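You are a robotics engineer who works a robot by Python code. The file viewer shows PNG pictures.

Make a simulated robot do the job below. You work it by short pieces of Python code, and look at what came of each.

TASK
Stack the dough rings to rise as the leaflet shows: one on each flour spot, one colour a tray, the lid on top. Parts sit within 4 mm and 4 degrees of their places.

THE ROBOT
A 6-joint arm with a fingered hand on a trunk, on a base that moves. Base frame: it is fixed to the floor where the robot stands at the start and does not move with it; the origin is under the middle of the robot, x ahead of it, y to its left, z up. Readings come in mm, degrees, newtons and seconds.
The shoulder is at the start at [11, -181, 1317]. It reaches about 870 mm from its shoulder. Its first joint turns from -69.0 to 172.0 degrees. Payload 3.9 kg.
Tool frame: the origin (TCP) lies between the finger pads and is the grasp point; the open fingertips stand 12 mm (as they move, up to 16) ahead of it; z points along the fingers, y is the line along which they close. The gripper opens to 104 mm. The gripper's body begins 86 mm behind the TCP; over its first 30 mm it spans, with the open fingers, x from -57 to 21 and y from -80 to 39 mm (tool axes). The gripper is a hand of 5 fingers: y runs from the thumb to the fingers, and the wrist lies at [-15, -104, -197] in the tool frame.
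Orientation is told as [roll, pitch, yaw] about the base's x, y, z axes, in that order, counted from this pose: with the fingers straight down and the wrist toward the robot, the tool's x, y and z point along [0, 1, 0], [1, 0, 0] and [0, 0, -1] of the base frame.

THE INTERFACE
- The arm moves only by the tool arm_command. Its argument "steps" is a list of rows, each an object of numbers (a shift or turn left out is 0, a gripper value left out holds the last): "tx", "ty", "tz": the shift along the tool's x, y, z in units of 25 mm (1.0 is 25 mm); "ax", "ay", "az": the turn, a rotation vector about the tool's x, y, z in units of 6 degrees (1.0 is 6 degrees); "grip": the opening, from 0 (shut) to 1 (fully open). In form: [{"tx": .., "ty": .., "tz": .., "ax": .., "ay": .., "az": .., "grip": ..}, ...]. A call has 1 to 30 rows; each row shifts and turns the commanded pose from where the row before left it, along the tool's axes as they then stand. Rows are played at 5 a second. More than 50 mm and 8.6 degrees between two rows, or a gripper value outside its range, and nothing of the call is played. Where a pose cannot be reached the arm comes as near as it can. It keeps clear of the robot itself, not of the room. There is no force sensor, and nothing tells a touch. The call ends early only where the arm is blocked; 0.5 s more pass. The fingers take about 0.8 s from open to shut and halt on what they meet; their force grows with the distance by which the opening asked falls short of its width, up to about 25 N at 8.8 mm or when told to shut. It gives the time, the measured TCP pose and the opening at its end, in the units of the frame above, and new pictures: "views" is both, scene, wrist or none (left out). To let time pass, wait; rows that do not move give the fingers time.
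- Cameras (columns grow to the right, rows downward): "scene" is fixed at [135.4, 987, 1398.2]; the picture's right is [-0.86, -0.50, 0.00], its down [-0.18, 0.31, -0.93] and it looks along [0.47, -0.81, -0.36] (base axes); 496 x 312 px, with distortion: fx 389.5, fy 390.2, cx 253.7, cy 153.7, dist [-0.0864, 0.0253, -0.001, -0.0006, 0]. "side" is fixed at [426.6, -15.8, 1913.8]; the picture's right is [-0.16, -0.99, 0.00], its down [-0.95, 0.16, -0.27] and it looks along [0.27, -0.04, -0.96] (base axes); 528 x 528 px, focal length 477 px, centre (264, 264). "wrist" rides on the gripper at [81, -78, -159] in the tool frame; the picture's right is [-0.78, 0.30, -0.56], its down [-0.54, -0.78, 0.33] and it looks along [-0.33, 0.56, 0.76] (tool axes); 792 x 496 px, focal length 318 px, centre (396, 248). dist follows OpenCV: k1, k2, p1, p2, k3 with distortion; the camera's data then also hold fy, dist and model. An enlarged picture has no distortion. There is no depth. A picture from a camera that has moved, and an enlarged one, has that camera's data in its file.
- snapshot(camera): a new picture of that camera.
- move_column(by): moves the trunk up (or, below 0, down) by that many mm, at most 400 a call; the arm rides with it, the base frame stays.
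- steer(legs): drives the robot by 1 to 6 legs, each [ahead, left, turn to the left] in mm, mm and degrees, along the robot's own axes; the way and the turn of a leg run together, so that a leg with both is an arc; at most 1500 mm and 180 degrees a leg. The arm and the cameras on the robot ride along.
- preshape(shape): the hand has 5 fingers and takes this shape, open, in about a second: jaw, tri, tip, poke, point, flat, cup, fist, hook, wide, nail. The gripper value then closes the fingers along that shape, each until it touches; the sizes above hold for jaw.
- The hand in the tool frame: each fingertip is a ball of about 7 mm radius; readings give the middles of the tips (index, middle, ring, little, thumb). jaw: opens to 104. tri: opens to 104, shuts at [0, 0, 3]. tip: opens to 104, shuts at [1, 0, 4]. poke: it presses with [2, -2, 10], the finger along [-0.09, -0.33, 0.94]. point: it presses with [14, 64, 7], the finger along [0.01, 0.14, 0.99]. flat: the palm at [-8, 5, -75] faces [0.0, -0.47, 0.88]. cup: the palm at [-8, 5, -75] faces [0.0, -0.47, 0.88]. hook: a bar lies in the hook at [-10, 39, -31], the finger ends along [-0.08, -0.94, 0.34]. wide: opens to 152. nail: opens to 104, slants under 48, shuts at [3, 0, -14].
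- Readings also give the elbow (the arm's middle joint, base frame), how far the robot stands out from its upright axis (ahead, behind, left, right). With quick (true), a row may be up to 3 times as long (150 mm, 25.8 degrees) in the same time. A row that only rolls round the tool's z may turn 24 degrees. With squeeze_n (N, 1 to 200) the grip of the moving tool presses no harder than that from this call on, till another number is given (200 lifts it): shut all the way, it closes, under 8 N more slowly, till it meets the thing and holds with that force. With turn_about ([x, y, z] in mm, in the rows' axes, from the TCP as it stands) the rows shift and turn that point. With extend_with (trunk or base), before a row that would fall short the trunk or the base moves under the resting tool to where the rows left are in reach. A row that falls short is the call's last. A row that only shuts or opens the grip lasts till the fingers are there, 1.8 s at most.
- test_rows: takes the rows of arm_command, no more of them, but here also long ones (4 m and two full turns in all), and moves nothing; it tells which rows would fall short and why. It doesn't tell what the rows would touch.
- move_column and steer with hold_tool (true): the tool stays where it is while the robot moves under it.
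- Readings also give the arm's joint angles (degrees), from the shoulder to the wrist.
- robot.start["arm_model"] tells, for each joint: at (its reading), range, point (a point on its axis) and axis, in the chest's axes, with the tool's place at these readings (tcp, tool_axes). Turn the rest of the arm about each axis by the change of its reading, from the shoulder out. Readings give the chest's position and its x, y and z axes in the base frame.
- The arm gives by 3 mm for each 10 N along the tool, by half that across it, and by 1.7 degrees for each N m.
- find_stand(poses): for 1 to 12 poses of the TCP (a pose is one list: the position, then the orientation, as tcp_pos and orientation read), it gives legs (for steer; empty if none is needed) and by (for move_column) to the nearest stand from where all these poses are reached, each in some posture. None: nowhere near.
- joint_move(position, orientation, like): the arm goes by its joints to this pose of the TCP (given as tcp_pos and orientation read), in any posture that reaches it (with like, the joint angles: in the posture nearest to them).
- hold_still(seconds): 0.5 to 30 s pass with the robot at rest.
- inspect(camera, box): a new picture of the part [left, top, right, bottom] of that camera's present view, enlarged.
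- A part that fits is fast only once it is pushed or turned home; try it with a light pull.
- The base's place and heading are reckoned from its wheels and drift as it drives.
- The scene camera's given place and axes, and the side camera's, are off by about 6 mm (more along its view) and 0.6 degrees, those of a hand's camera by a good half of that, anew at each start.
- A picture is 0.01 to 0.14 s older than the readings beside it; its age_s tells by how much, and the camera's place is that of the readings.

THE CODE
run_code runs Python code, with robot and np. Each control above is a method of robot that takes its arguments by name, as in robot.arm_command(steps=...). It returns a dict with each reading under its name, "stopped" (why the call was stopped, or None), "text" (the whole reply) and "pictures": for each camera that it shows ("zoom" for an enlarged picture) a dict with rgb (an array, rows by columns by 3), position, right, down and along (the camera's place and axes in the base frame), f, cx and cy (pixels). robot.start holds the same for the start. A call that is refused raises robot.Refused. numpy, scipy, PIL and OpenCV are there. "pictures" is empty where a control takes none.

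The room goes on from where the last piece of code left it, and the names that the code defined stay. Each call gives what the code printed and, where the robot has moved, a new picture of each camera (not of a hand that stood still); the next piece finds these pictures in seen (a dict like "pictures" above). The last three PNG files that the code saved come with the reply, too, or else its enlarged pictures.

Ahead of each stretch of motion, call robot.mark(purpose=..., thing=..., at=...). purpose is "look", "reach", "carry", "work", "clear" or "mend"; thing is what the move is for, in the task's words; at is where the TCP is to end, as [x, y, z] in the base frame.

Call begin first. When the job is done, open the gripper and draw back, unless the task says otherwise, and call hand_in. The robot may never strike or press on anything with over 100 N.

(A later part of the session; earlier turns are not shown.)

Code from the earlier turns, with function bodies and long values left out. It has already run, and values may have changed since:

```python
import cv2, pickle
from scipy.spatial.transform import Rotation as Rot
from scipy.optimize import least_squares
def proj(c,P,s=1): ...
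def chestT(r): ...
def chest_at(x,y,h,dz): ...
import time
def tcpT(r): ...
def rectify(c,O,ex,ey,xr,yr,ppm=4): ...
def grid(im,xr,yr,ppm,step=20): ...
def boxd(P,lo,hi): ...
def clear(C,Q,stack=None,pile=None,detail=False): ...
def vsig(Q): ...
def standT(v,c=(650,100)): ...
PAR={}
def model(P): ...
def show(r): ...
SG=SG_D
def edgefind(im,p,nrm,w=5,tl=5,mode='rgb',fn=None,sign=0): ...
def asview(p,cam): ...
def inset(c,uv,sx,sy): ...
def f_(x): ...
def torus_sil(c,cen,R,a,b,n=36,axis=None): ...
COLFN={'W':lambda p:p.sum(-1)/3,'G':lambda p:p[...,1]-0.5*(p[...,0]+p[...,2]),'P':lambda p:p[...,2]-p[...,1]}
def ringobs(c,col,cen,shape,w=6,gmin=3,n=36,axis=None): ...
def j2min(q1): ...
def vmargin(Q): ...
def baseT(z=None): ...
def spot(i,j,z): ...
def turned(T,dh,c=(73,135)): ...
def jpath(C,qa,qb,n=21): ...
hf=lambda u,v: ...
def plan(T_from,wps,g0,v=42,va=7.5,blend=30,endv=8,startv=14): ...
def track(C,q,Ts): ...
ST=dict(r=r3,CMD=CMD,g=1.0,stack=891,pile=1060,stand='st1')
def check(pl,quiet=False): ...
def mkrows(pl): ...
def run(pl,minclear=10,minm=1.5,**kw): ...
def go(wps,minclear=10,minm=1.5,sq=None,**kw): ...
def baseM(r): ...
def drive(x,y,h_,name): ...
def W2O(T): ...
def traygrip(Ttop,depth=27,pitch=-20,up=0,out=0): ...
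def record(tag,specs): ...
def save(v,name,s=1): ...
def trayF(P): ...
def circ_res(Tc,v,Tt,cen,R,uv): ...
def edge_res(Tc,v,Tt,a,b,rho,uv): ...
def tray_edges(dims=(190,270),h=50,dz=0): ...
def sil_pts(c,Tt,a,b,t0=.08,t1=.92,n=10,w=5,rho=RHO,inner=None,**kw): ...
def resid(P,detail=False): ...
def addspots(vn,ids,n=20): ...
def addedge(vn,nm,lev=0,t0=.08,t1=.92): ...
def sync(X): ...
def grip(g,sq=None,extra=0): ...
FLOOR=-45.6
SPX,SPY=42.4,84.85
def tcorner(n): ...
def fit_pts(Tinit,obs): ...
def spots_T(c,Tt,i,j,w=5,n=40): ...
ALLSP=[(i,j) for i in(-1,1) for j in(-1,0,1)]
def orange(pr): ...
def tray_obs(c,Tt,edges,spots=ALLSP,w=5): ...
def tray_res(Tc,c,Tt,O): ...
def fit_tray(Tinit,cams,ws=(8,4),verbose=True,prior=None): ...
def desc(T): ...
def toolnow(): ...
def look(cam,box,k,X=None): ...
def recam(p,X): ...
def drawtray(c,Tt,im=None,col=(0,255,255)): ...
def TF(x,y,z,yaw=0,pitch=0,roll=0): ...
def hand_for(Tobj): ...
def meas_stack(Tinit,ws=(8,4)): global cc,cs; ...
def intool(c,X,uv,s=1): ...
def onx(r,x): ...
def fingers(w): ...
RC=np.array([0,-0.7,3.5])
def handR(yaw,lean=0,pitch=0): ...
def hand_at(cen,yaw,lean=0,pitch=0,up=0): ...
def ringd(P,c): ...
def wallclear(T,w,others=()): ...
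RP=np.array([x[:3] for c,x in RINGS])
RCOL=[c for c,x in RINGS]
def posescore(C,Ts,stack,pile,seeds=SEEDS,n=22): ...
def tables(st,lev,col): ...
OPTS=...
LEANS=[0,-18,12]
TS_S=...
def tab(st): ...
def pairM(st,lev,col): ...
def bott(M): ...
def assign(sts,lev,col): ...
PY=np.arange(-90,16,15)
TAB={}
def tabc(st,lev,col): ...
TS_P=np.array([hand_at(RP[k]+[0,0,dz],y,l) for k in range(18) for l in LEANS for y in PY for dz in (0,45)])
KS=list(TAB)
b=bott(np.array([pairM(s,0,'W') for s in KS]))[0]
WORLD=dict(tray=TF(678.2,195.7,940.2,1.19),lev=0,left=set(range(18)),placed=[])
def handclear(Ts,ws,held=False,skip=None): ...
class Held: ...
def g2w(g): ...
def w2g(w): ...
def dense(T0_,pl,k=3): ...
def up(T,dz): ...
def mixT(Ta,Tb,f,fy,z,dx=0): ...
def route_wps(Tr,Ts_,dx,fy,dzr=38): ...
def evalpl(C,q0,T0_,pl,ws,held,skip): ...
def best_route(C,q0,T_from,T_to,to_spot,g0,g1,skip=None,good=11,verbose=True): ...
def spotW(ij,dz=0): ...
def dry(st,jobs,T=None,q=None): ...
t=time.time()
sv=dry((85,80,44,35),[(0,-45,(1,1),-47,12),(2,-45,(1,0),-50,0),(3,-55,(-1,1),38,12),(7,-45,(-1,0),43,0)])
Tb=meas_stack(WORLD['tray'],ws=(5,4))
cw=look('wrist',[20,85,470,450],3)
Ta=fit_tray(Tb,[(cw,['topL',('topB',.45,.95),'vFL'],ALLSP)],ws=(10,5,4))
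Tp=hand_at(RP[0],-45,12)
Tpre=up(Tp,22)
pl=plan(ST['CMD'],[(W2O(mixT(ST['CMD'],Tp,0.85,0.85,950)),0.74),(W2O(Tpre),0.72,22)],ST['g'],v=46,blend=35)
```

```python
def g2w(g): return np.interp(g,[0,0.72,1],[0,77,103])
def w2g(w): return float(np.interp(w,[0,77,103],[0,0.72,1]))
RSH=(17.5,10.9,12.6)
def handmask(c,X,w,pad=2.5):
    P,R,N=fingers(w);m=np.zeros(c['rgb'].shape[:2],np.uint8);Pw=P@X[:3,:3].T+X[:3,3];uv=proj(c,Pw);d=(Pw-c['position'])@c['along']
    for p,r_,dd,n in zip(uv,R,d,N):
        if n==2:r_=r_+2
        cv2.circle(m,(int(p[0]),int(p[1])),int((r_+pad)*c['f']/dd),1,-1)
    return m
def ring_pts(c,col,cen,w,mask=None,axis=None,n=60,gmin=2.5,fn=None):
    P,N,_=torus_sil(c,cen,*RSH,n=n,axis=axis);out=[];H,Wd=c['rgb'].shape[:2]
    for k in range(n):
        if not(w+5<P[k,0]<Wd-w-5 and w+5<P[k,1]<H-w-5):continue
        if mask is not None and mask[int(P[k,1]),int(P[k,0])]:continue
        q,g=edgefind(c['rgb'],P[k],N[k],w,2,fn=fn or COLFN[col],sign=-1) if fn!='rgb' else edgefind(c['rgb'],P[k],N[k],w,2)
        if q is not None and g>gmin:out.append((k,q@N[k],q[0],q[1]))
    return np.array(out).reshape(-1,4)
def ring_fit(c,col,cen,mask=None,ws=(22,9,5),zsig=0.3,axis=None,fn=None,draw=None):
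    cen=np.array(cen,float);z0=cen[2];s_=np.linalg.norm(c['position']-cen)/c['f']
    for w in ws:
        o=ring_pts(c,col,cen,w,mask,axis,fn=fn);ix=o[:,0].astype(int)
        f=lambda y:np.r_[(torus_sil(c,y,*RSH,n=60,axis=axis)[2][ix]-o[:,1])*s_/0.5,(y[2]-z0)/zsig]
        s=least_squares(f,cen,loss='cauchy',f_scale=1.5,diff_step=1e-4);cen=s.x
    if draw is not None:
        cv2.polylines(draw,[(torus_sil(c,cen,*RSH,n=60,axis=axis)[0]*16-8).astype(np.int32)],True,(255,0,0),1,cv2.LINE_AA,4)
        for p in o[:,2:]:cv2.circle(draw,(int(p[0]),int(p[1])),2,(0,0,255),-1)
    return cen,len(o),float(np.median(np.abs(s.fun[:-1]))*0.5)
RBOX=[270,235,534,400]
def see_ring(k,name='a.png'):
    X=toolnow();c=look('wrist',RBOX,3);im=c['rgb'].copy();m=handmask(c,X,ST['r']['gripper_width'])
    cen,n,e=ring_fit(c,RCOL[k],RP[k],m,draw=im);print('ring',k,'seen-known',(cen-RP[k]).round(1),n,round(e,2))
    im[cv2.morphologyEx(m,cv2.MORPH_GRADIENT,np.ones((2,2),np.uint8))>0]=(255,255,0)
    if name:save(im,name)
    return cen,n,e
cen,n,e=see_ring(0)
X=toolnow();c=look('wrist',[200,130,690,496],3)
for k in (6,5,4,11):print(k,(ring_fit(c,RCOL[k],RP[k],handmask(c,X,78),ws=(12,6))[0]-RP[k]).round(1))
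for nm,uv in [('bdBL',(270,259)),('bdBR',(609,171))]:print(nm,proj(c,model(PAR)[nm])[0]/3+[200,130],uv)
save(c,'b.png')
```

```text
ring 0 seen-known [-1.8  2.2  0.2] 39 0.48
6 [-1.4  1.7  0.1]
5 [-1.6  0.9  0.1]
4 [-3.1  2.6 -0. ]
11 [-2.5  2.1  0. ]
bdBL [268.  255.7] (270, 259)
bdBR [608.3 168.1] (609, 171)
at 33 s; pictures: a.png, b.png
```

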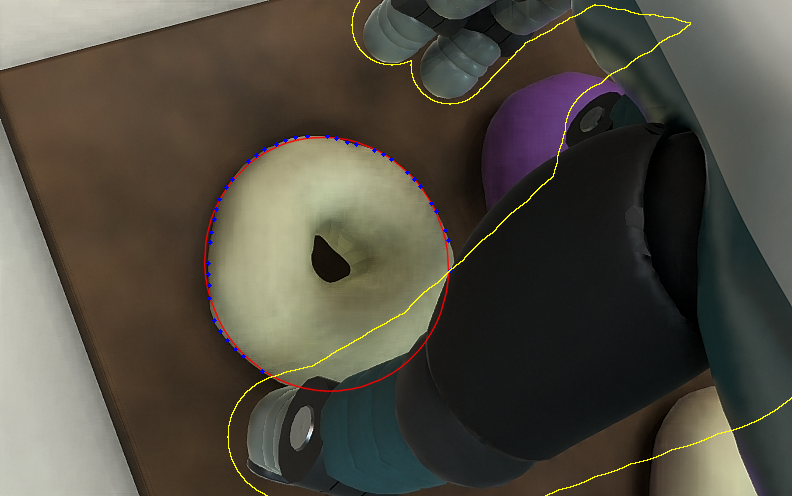

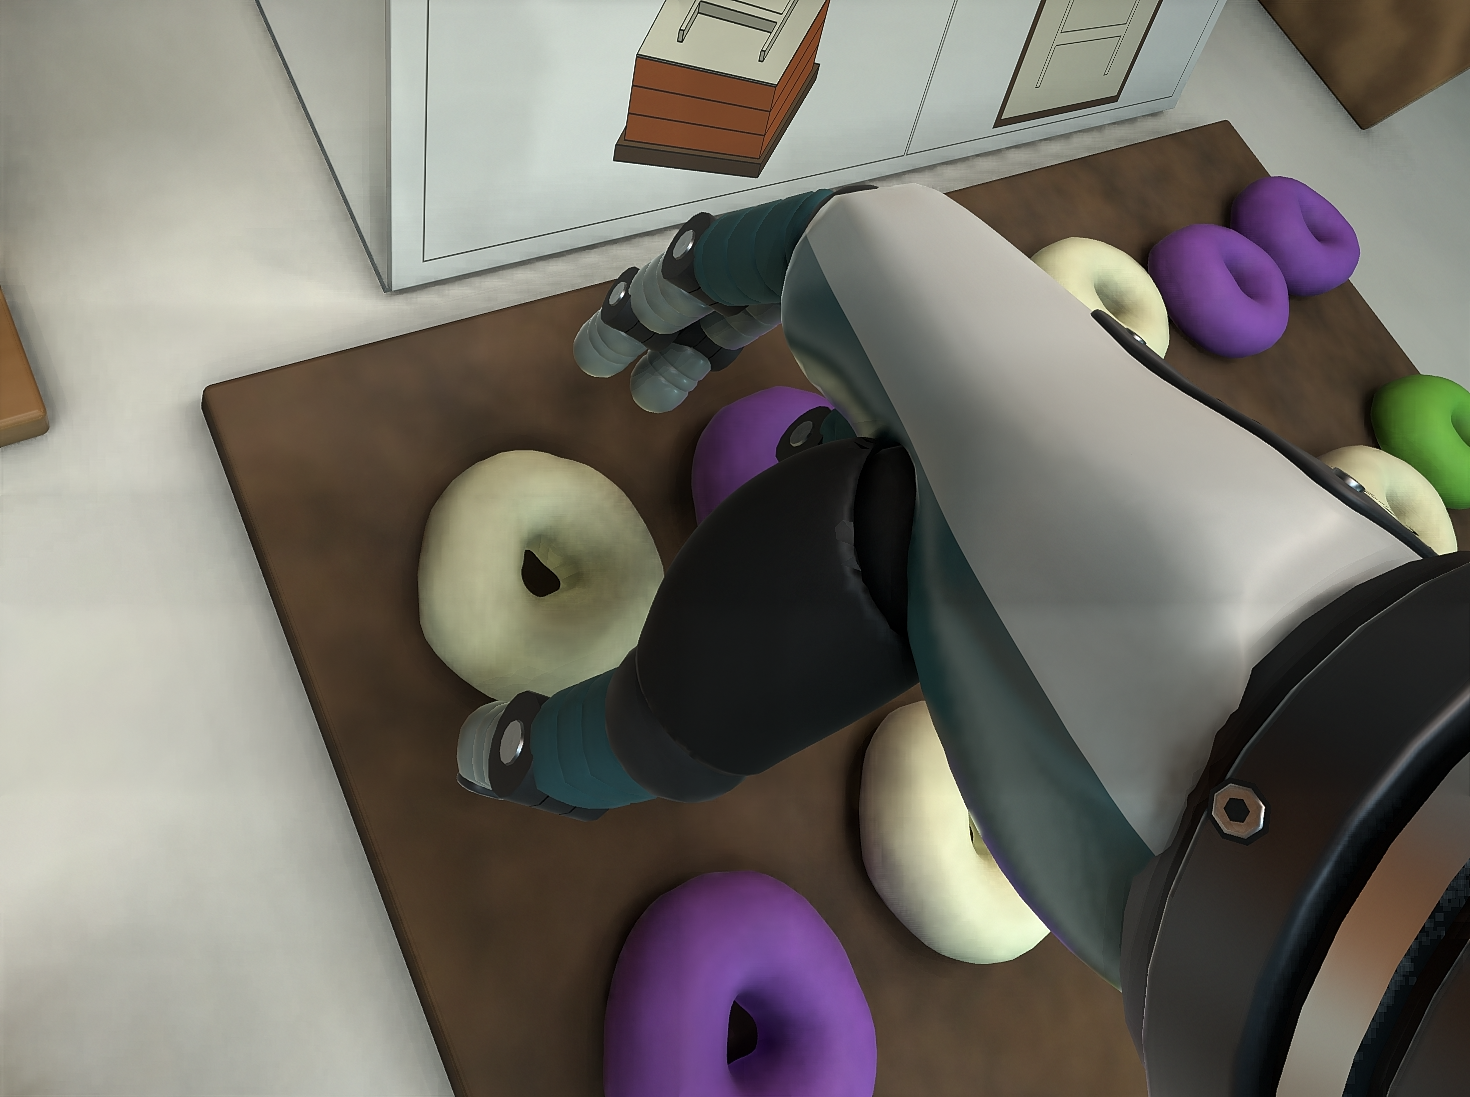

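```python
def shiftT(T,d):
    T=T.copy();T[:3,3]+=d;return T
def do_pick(k,py,lean,cen,sq=6):
    d=np.r_[(cen-RP[k])[:2],0];sync(shiftT(toolnow(),-d))
    Tp=hand_at(RP[k],py,lean,0,0.8)
    pl=plan(ST['CMD'],[(W2O(up(Tp,11)),ST['g']),(W2O(Tp),w2g(68))],ST['g'],v=12,blend=3,endv=7,startv=12)
    e,m,c,sg=check(pl);assert e<1 and m>1.5
    rows=mkrows(pl)+[dict(grip=0.0)]
    r=robot.arm_command(steps=rows,squeeze_n=sq);ST.update(r=r,CMD=pl[-1][0],g=0.);show(r);print(r['fingertips']);assert not r['stopped']
    return d
d=do_pick(0,-45,12,cen)
PAR['st3'][:2]-=0.8*d[:2]
cen,n,e=see_ring(0);X=toolnow();print('ring in tool',(np.linalg.inv(X)@np.r_[cen,1])[:3])
save(look('scene',[205,120,287,172],6),'b.png',2)
```

```text
rows 2 ikerr 0.0 margin 43.0 sig 82.0 clear (39, 'rings', 6) dq 3.0 qend [ 14.  37.  64.   0. -65.  88.]
None t 35.0 tcp [831.7, -66.4, 889.9] [12.0, -0.3, -45.0] w 43.5 q [12.7, 37.1, 0.0, 66.7, -0.3, -66.6, 88.9] base [85.0, 79.3, 44.4] chest [66.2, 58.5, 1351.1]
[[8.9, 24.7, 3.9], [-8.7, 24.0, 3.7], [-25.5, -6.7, -55.3], [-35.4, -7.8, -61.7], [0.8, -36.0, 4.1]]
ring 0 seen-known [-3.2  3.8 -0. ] 26 0.35
ring in tool [ 1.  -5.3  6.4]
at 36 s; pictures: scene, wrist, side, a.png, b.png
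```

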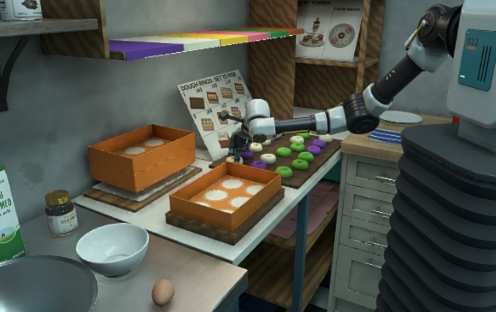

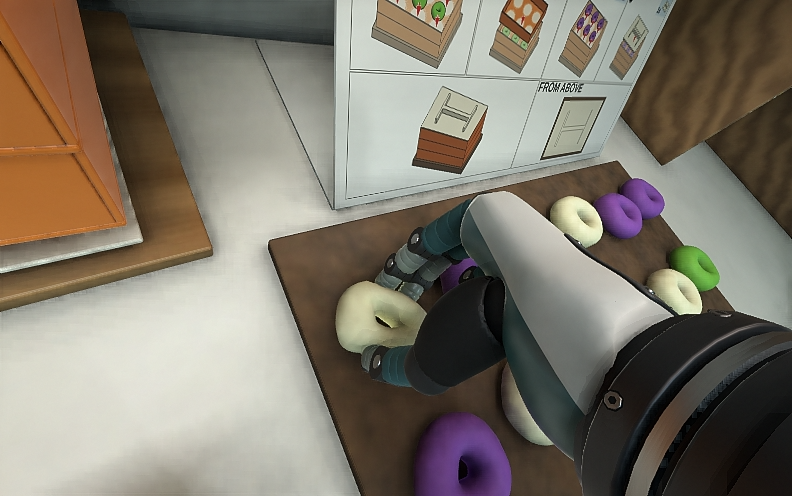

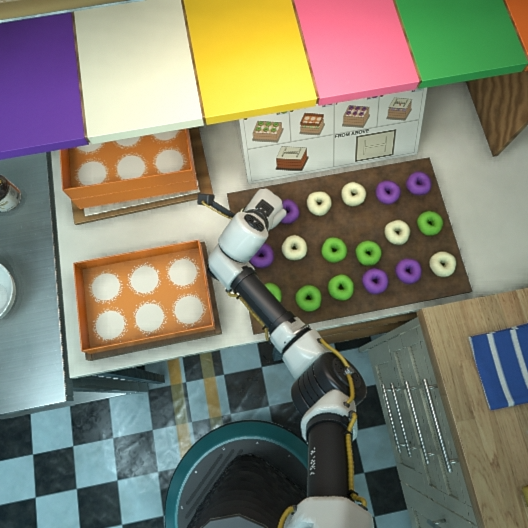

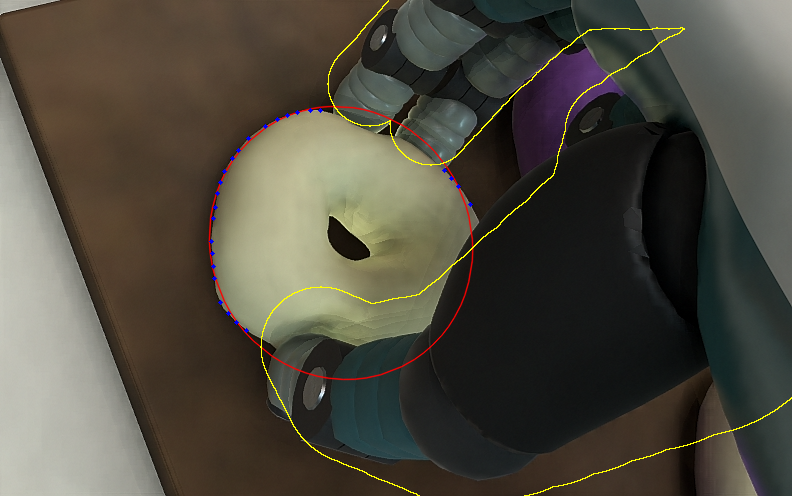

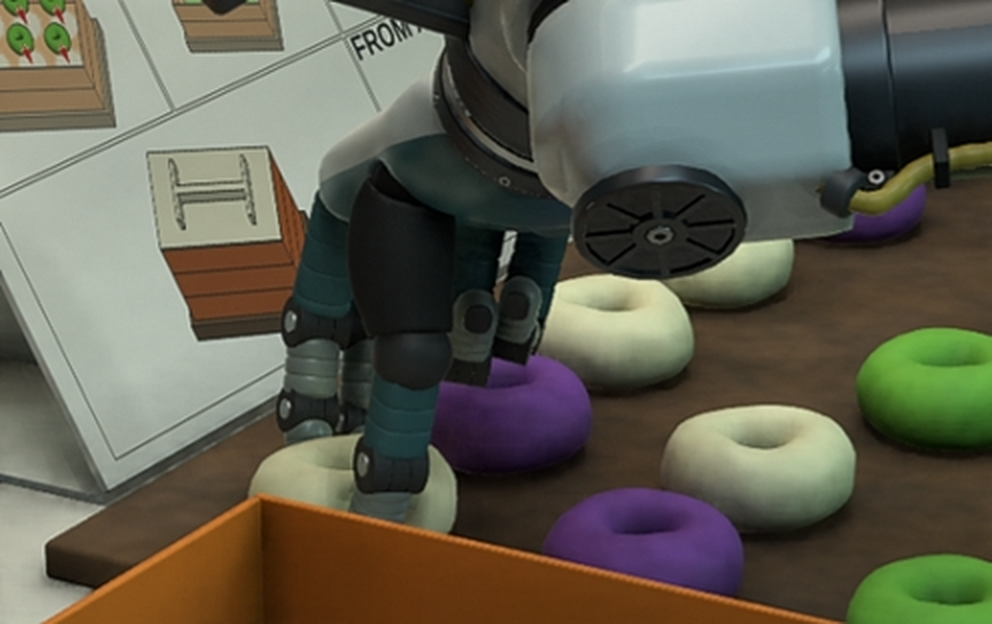

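```python
def carry(k,ij,y,l,rc,hover=12,sq=None):
    X=toolnow();Tt=hand_at(spotW(ij),y,l);Tt[:3,3]=spotW(ij)-Tt[:3,:3]@rc
    robot.mark(purpose='carry',thing={'W':'white','G':'green','P':'purple'}[RCOL[k]]+' dough ring onto its flour spot',at=[float(a) for a in Tt[:3,3]])
    WORLD['left'].discard(k);S=standT(PAR[ST['stand']])
    pl,Q,s=best_route(S@chestT(ST['r']),np.array(ST['r']['joint angles']),X,up(Tt,hover),True,0,0,k);assert s>4
    ST['CMD']=W2O(X);run([(W2O(T),g) for T,g in pl],**({} if sq is None else dict(squeeze_n=sq)));print(ST['r']['fingertips'])
carry(0,(1,1),-47,12,np.array([0.5,-4,5.5]),14,sq=3)
cw=look('wrist',[150,120,600,490],3);save(cw,'a.png')
save(look('scene',[160,150,242,215],6),'b.png',2);save(look('side',[60,230,170,340],4.8),'c.png',2)
```

```text
route 10.6 (0, np.float64(0.25), {'m': 11, 'sg': 81, 'c': 35, 'hc': np.float64(9.3), 'dq': 6, 'n': 14})
rows 14 ikerr 0.0 margin 11.0 sig 81.0 clear (35, 'stack', 6) dq 6.0 qend [ 37.  -4.  53. -41. -83. 100.]
None t 42.7 tcp [717.9, 278.2, 923.0] [11.8, 0.0, -46.7] w 2.2 q [36.6, -3.8, 0.0, 53.8, -41.2, -82.7, 99.5] base [85.0, 79.3, 44.4] chest [66.9, 61.8, 1350.8]
cmd-meas [ 0.2 -0.2  3.6] [-0.02, 0.2, 0.11]
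[[9.3, 0.2, 3.4], [-9.3, 0.5, 4.3], [-25.1, -6.0, -61.6], [-36.6, -6.3, -65.9], [-0.9, -26.1, 4.2]]
at 46 s; pictures: scene, wrist, side, a.png, b.png, c.png
```

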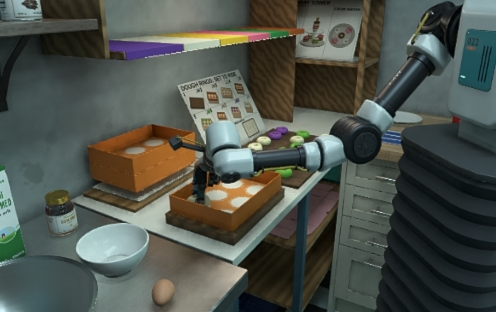

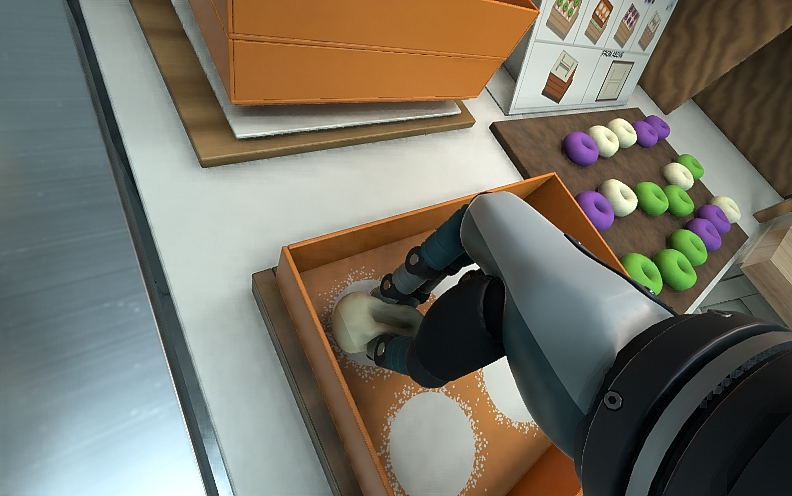

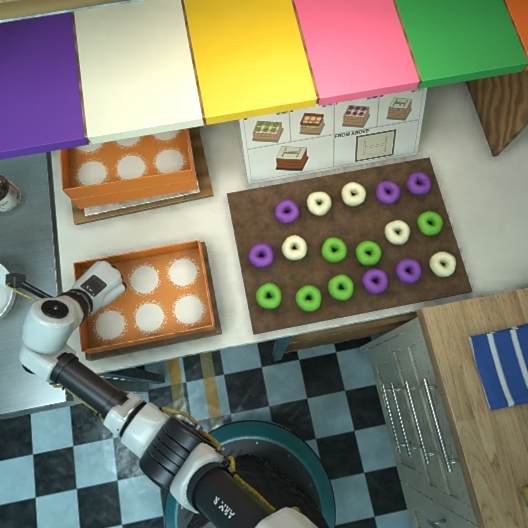

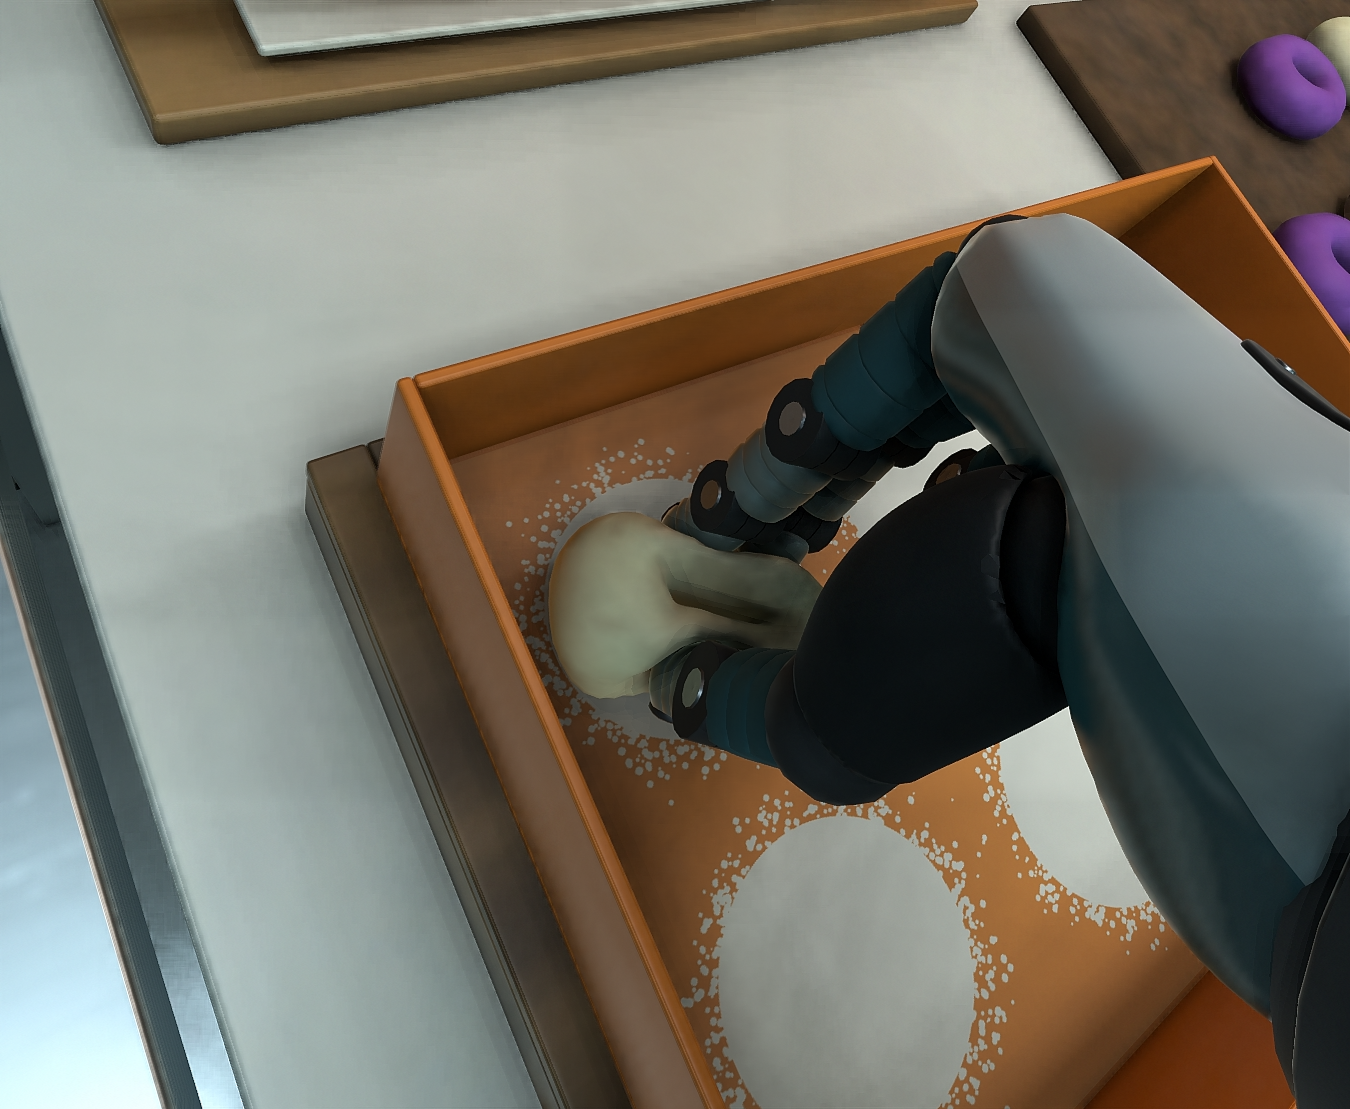

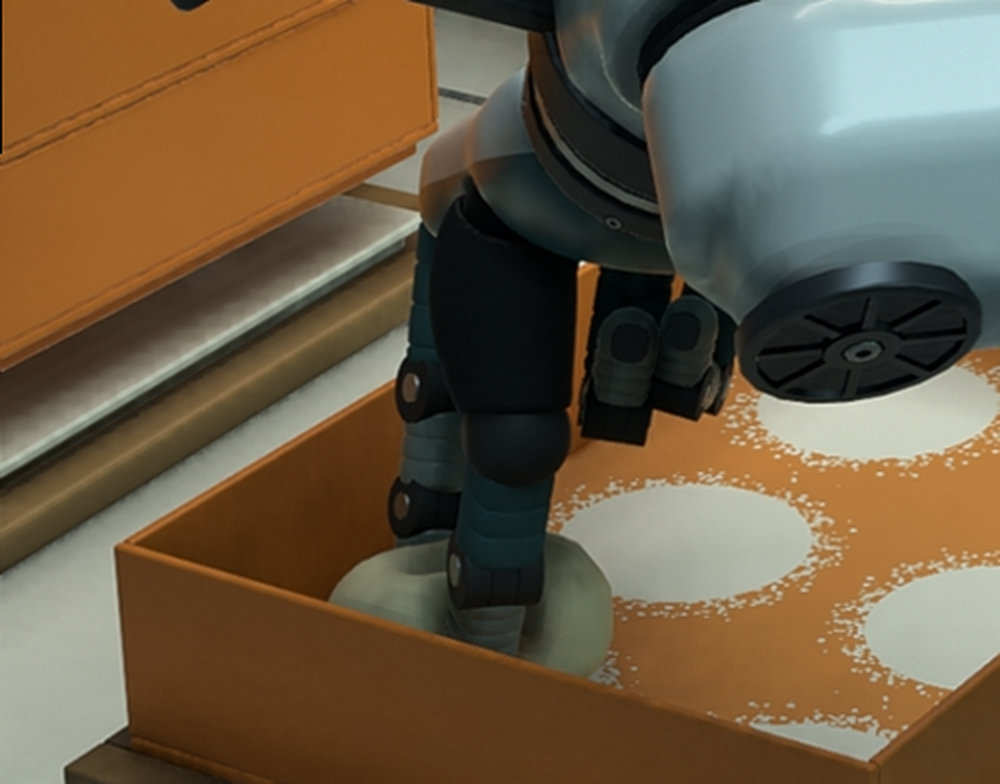

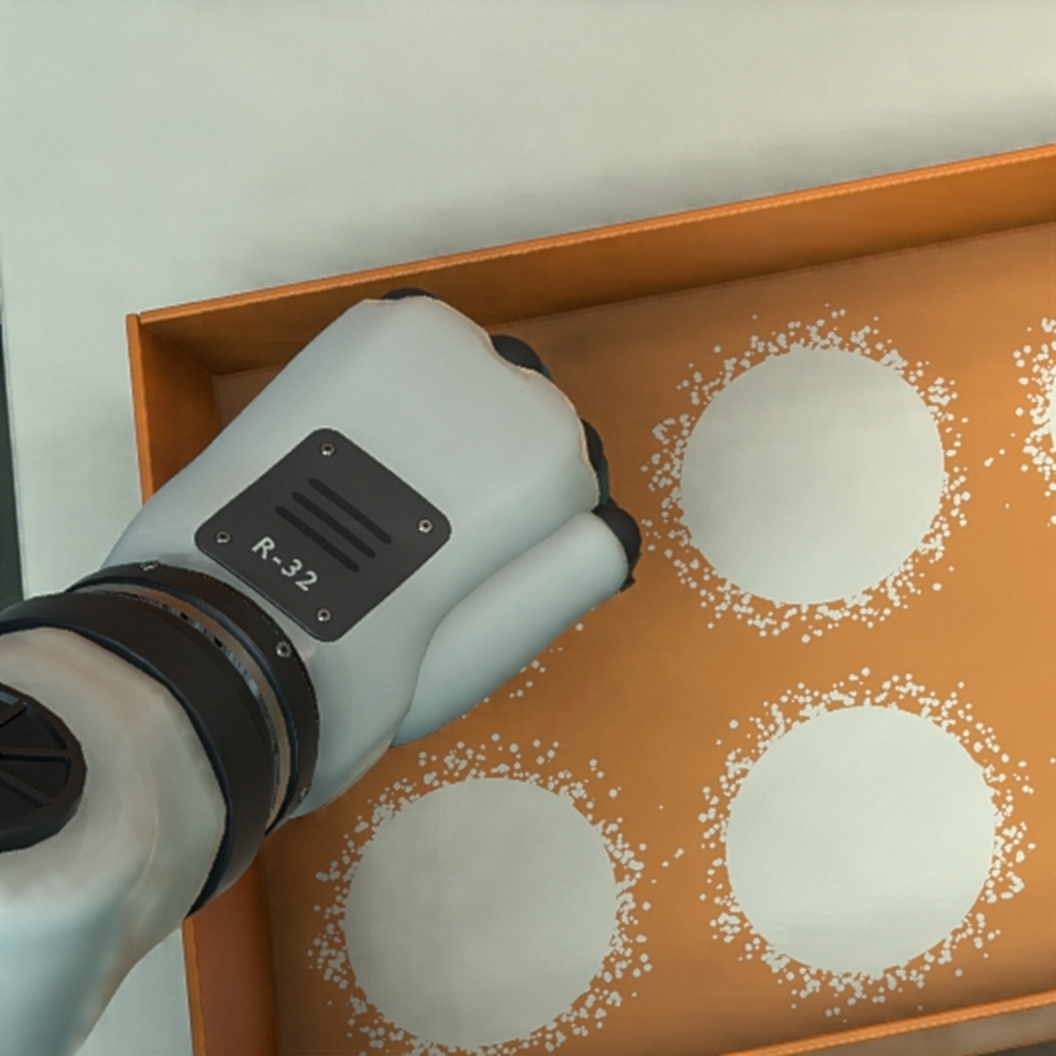

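```python
robot.mark(purpose='mend',thing='squashed white dough ring',at=[719,280,917])
X=toolnow();ST['CMD']=W2O(X);Tt=hand_at(spotW((1,1)),-47,12);Tt[:3,3]=spotW((1,1),4.5)-Tt[:3,:3]@[0,-1,5.5]
pl=[(W2O(mixT(X,Tt,u,u,X[2,3]*(1-u)+Tt[2,3]*u)),w2g(w)) for u,w in ((.3,14),(.6,24),(.85,33),(1,41),(1,46))]
r=robot.arm_command(steps=mkrows(pl));ST.update(r=r,CMD=pl[-1][0],g=pl[-1][1]);show(r);print(r['fingertips'])
cw=look('wrist',RBOX,3);save(cw,'a.png',1.5)
save(look('scene',[160,162,242,214],6),'b.png',2)
```

```text
None t 47.4 tcp [715.4, 280.3, 918.0] [11.7, -0.1, -46.7] w 46.6 q [36.6, -4.1, 0.0, 52.8, -41.4, -82.1, 100.2] base [85.0, 79.3, 44.4] chest [66.8, 61.7, 1350.8]
[[7.7, 30.2, 3.9], [-8.7, 30.5, 3.4], [-24.7, -6.7, -54.9], [-36.5, -7.9, -62.2], [0.5, -31.2, 3.7]]
at 47 s; pictures: scene, wrist, side, a.png, b.png
```

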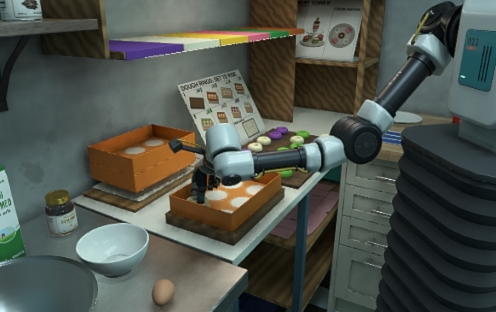

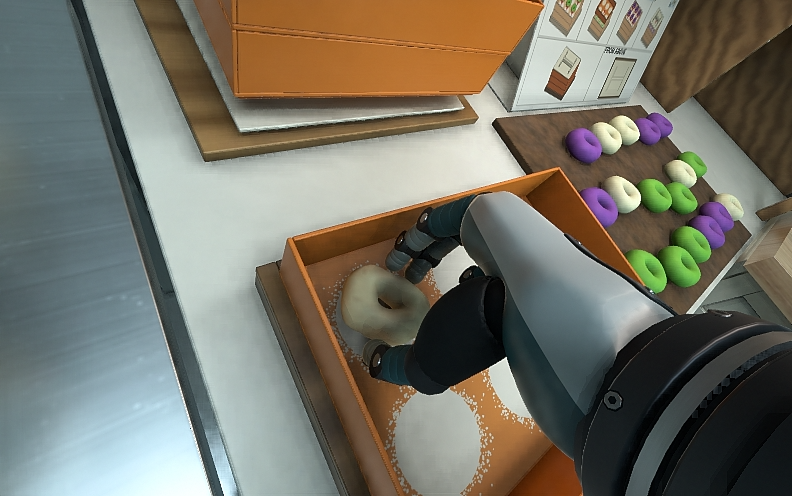

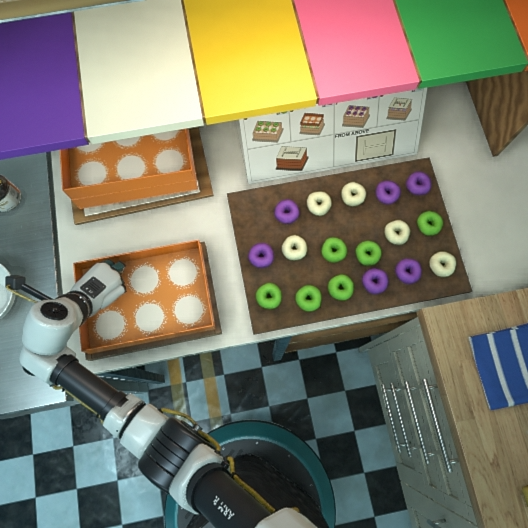

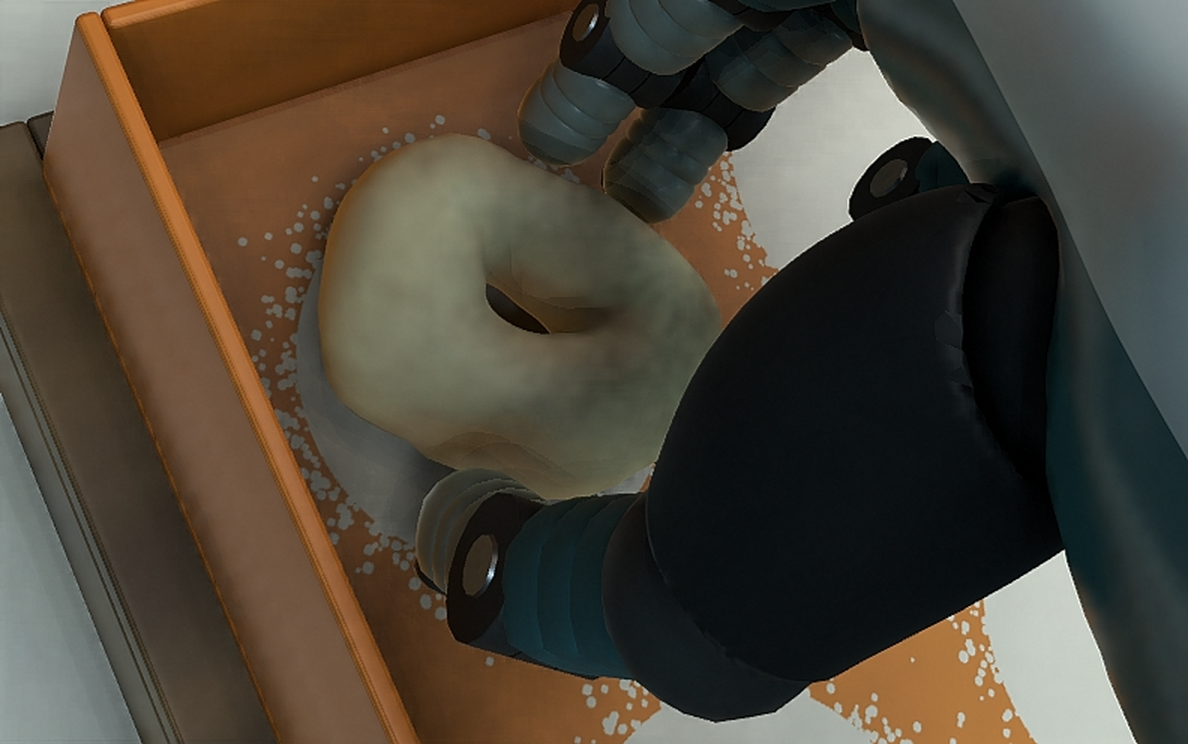

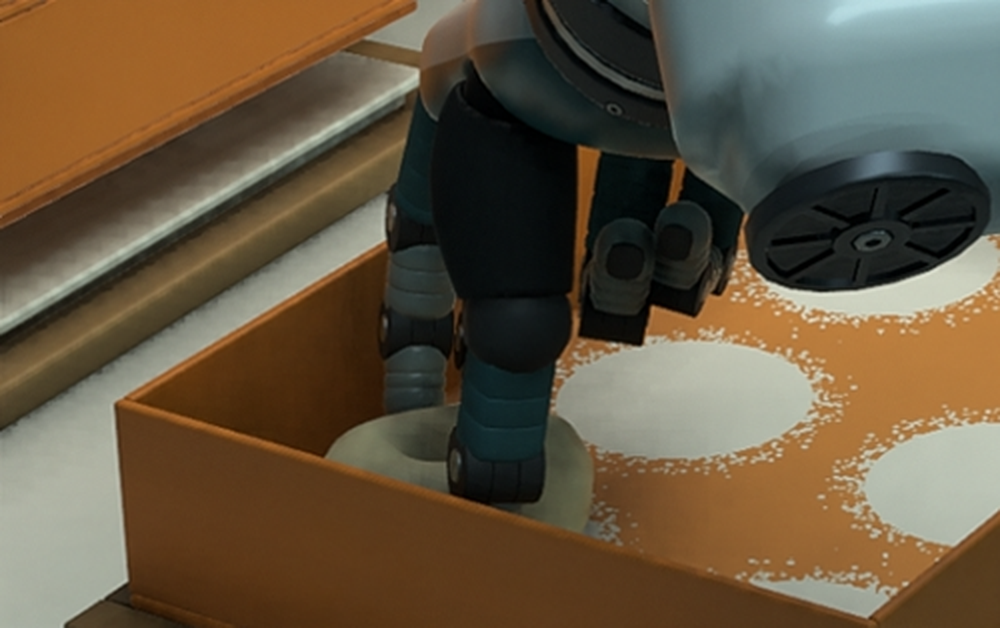

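```python
cw_a=cw
r=robot.hold_still(seconds=4);ST['r']=r;show(r)
cw=look('wrist',RBOX,3);save(np.vstack([cw_a['rgb'],cw['rgb']]),'a.png',1.3)
```

```text
None t 51.4 tcp [715.4, 280.2, 918.0] [11.7, -0.1, -46.7] w 46.5 q [36.6, -4.1, 0.0, 52.8, -41.5, -82.1, 100.2] base [85.0, 79.3, 44.4] chest [66.8, 61.7, 1350.8]
at 51 s; pictures: scene, wrist, side, a.png
```

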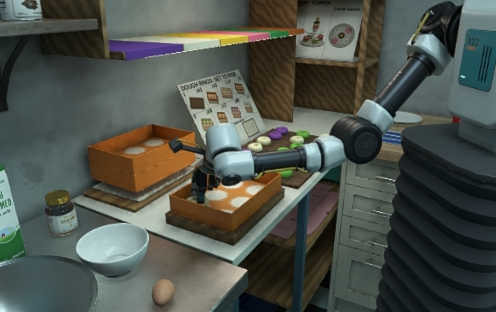

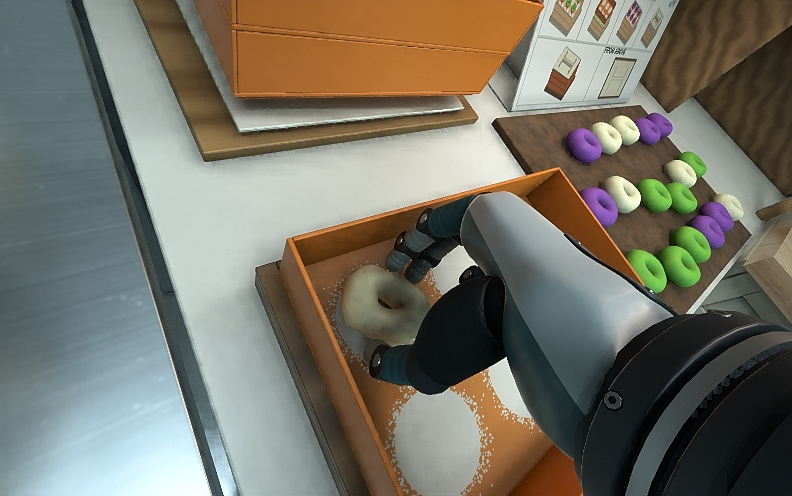

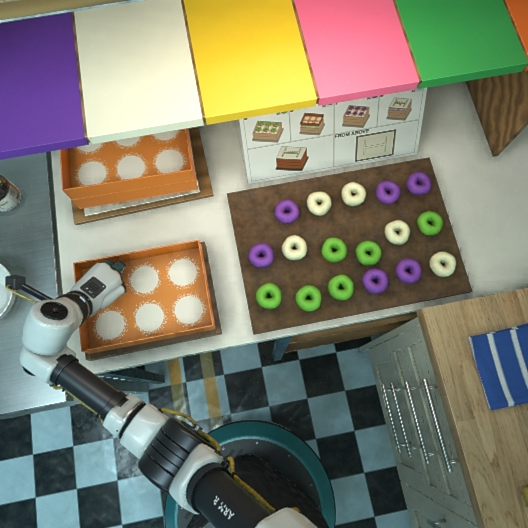

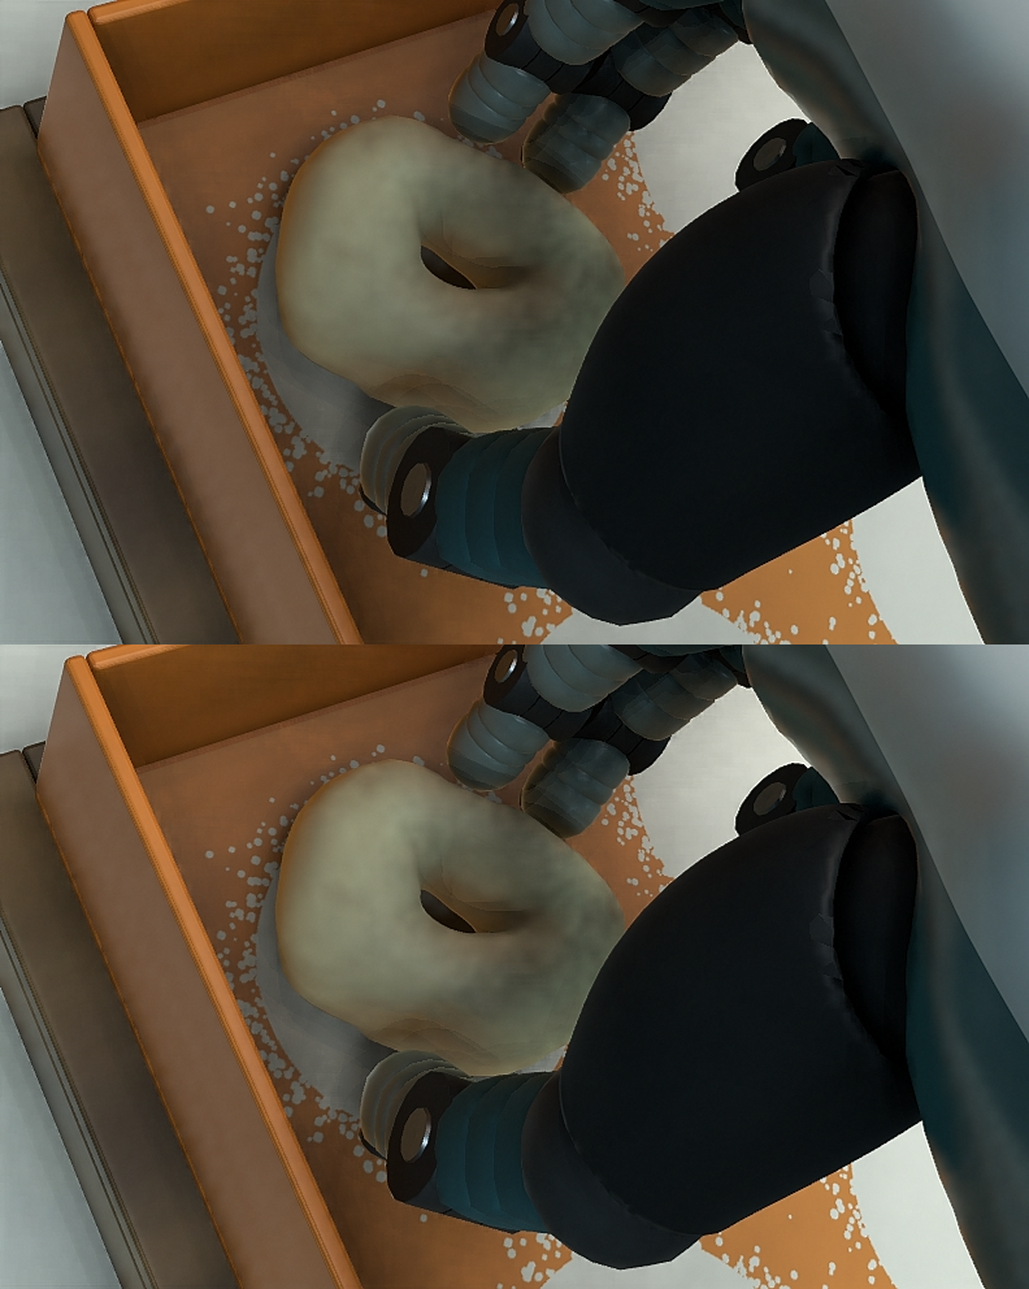

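```python
def localize(cw,X=None,edges=(),verbose=True):
    """true tool pose from the tray's spots in the wrist picture"""
    X=toolnow() if X is None else X;Tw=WORLD['tray']
    def prior(Tt):
        D=np.linalg.inv(X)@Tw@np.linalg.inv(Tt)@X
        return np.r_[D[:3,3]/2.5,np.degrees(Rot.from_matrix(D[:3,:3]).as_rotvec())/0.15]*1.0
    Ta=fit_tray(Tw,[(cw,list(edges),[s for s in ALLSP if s not in WORLD['placed']])],ws=(14,7,4),verbose=verbose,prior=prior)
    Xt=Tw@np.linalg.inv(Ta)@X;print('true-read',(Xt[:3,3]-X[:3,3]).round(1),np.degrees(Rot.from_matrix(Xt[:3,:3]@X[:3,:3].T).as_rotvec()).round(2).tolist())
    return Xt
cw=look('wrist',[230,150,630,490],3)
Xt=localize(cw,edges=[('topB',.08,.25),('topB',.62,.92),('topR',.8,.95)]);cwt=recam(cw,Xt);cc=look('scene',[160,162,242,214],6)
save(drawtray(cwt,WORLD['tray']),'a.png')
print('tool',Xt[:3,3],'spot',spotW((1,1)))
im=rectify(cwt,spotW((1,1)),-WORLD['tray'][:3,1],-WORLD['tray'][:3,0],(-55,55),(-55,55),8);save(grid(im,(-55,55),(-55,55),8,10),'b.png')
im=cc['rgb'].copy();cv2.polylines(im,[(torus_sil(cc,spotW((1,1)),*RSH,n=60)[0]*16-8).astype(np.int32)],True,(255,0,0),1,cv2.LINE_AA,4);save(im,'c.png',2)
```

```text
wrist [('topB', 10, 0.0, 0.1), ('topB', 10, -0.0, 0.0), ('topR', 10, -0.0, 0.0), ((-1, 0), 7, 0.1, 0.2), ((-1, 1), 14, -0.0, 0.5)]
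   sd [0.11, 0.12, 0.11, 0.07, 0.13, 0.05]
true-read [ 0.5  0.7 -0.1] [0.11, 0.09, 0.14]
tool [718.1 280.1 917.9] spot [718.7 281.2 907.3]
at 51 s; pictures: a.png, b.png, c.png
```

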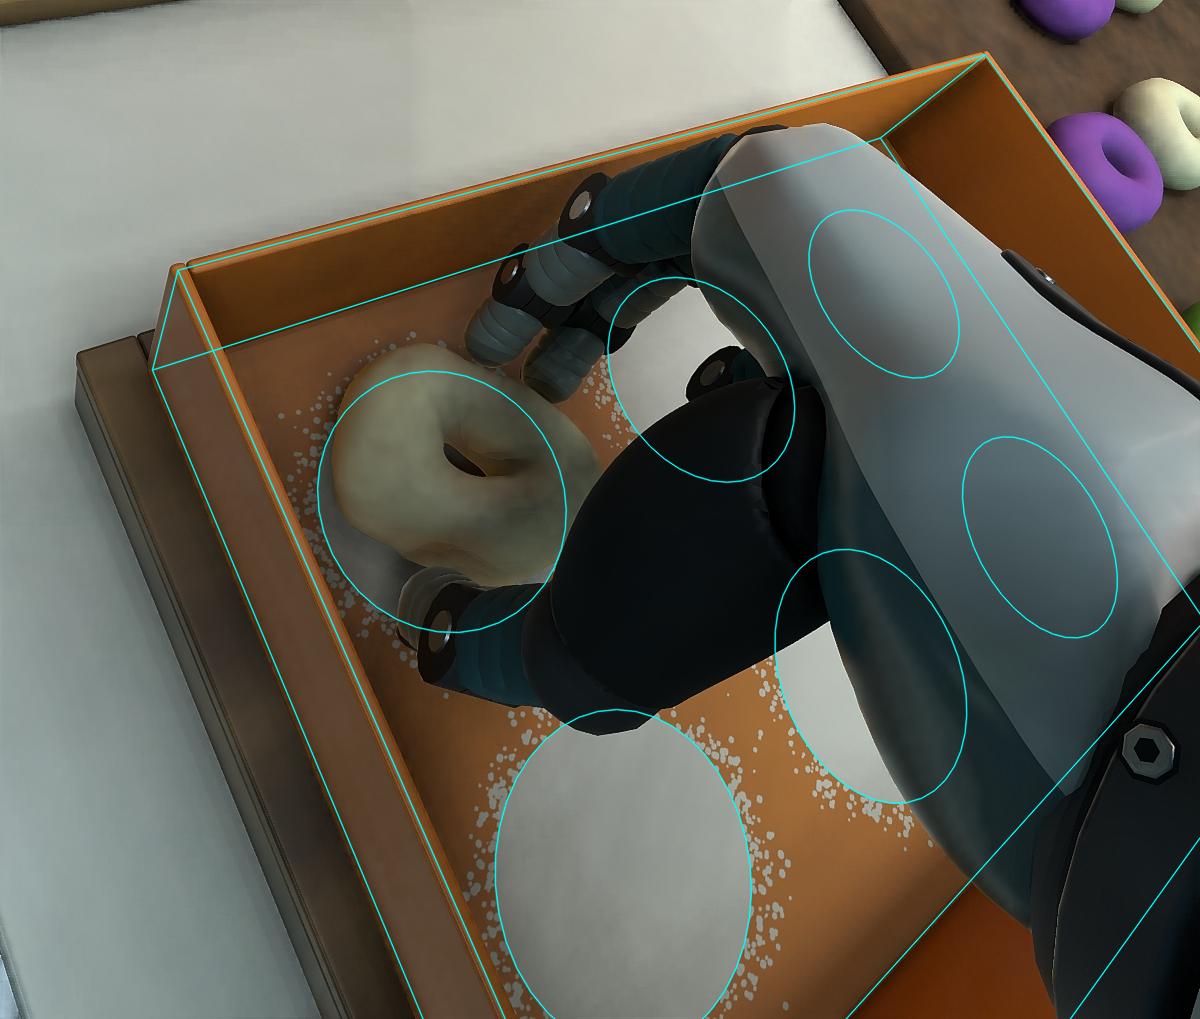

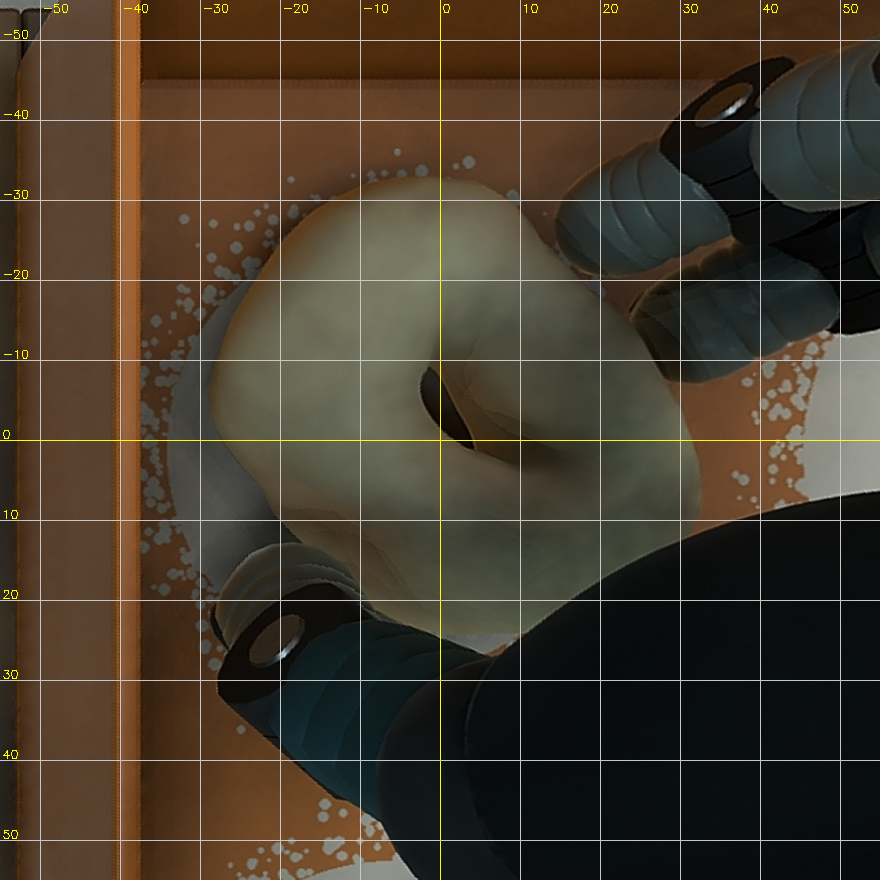

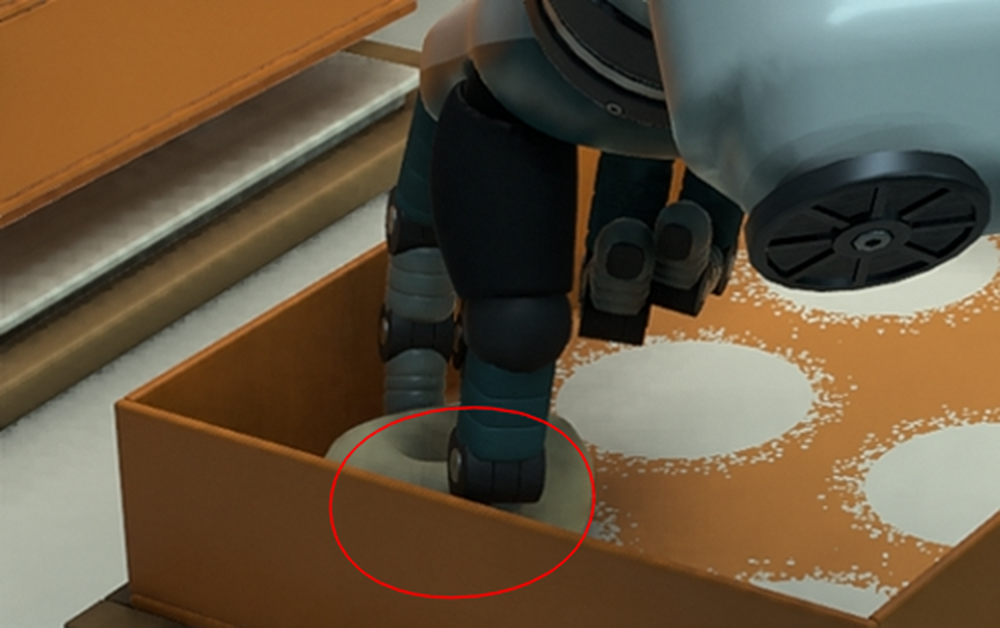

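```python
sync(Xt);Tq=Xt.copy()
pl=[(W2O(up(Tq,-dz)),w2g(w)) for dz,w in ((2.5,51),(5,57),(5,64))]
r=robot.arm_command(steps=mkrows(pl));ST.update(r=r,CMD=pl[-1][0],g=pl[-1][1]);show(r);print(r['fingertips'])
def spotview(c,ij,name='b.png'):
    im=rectify(c,spotW(ij),-WORLD['tray'][:3,1],-WORLD['tray'][:3,0],(-50,50),(-50,50),7);save(grid(im,(-50,50),(-50,50),7,10),name)
cw=look('wrist',[230,150,630,490],3)
Xt=localize(cw,edges=[('topB',.08,.25),('topB',.62,.92),('topR',.8,.95)]);cwt=recam(cw,Xt);spotview(cwt,(1,1))
im=cwt['rgb'].copy();cen,n,e=ring_fit(cwt,'W',spotW((1,1)),handmask(cwt,Xt,64),fn='rgb',draw=im);print('ring-spot',cen-spotW((1,1)),n,e);save(im,'a.png')
```

```text
None t 52.3 tcp [714.9, 279.9, 914.3] [11.7, -0.1, -46.7] w 60.4 q [36.5, -4.1, 0.0, 52.1, -41.5, -81.6, 100.7] base [85.0, 79.3, 44.4] chest [66.8, 61.7, 1350.8]
[[8.7, 38.2, 3.5], [-8.4, 38.4, 3.4], [-24.7, -6.7, -54.9], [-36.5, -7.9, -62.2], [-0.3, -39.2, 2.8]]
   wrist [('topB', 10, 0.1, 0.1), ('topB', 10, -0.0, 0.0), ('topR', 10, -0.0, 0.0), ((-1, 0), 7, 0.1, 0.2), ((-1, 1), 11, -0.1, 0.9)]
   sd [0.11, 0.16, 0.13, 0.07, 0.13, 0.05]
true-read [ 0.9  0.7 -0.5] [0.12, 0.1, 0.13]
ring-spot [ 4.3 -0.6  0.1] 28 0.3893525935480391
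at 52 s; pictures: scene, wrist, side, b.png, a.png
```

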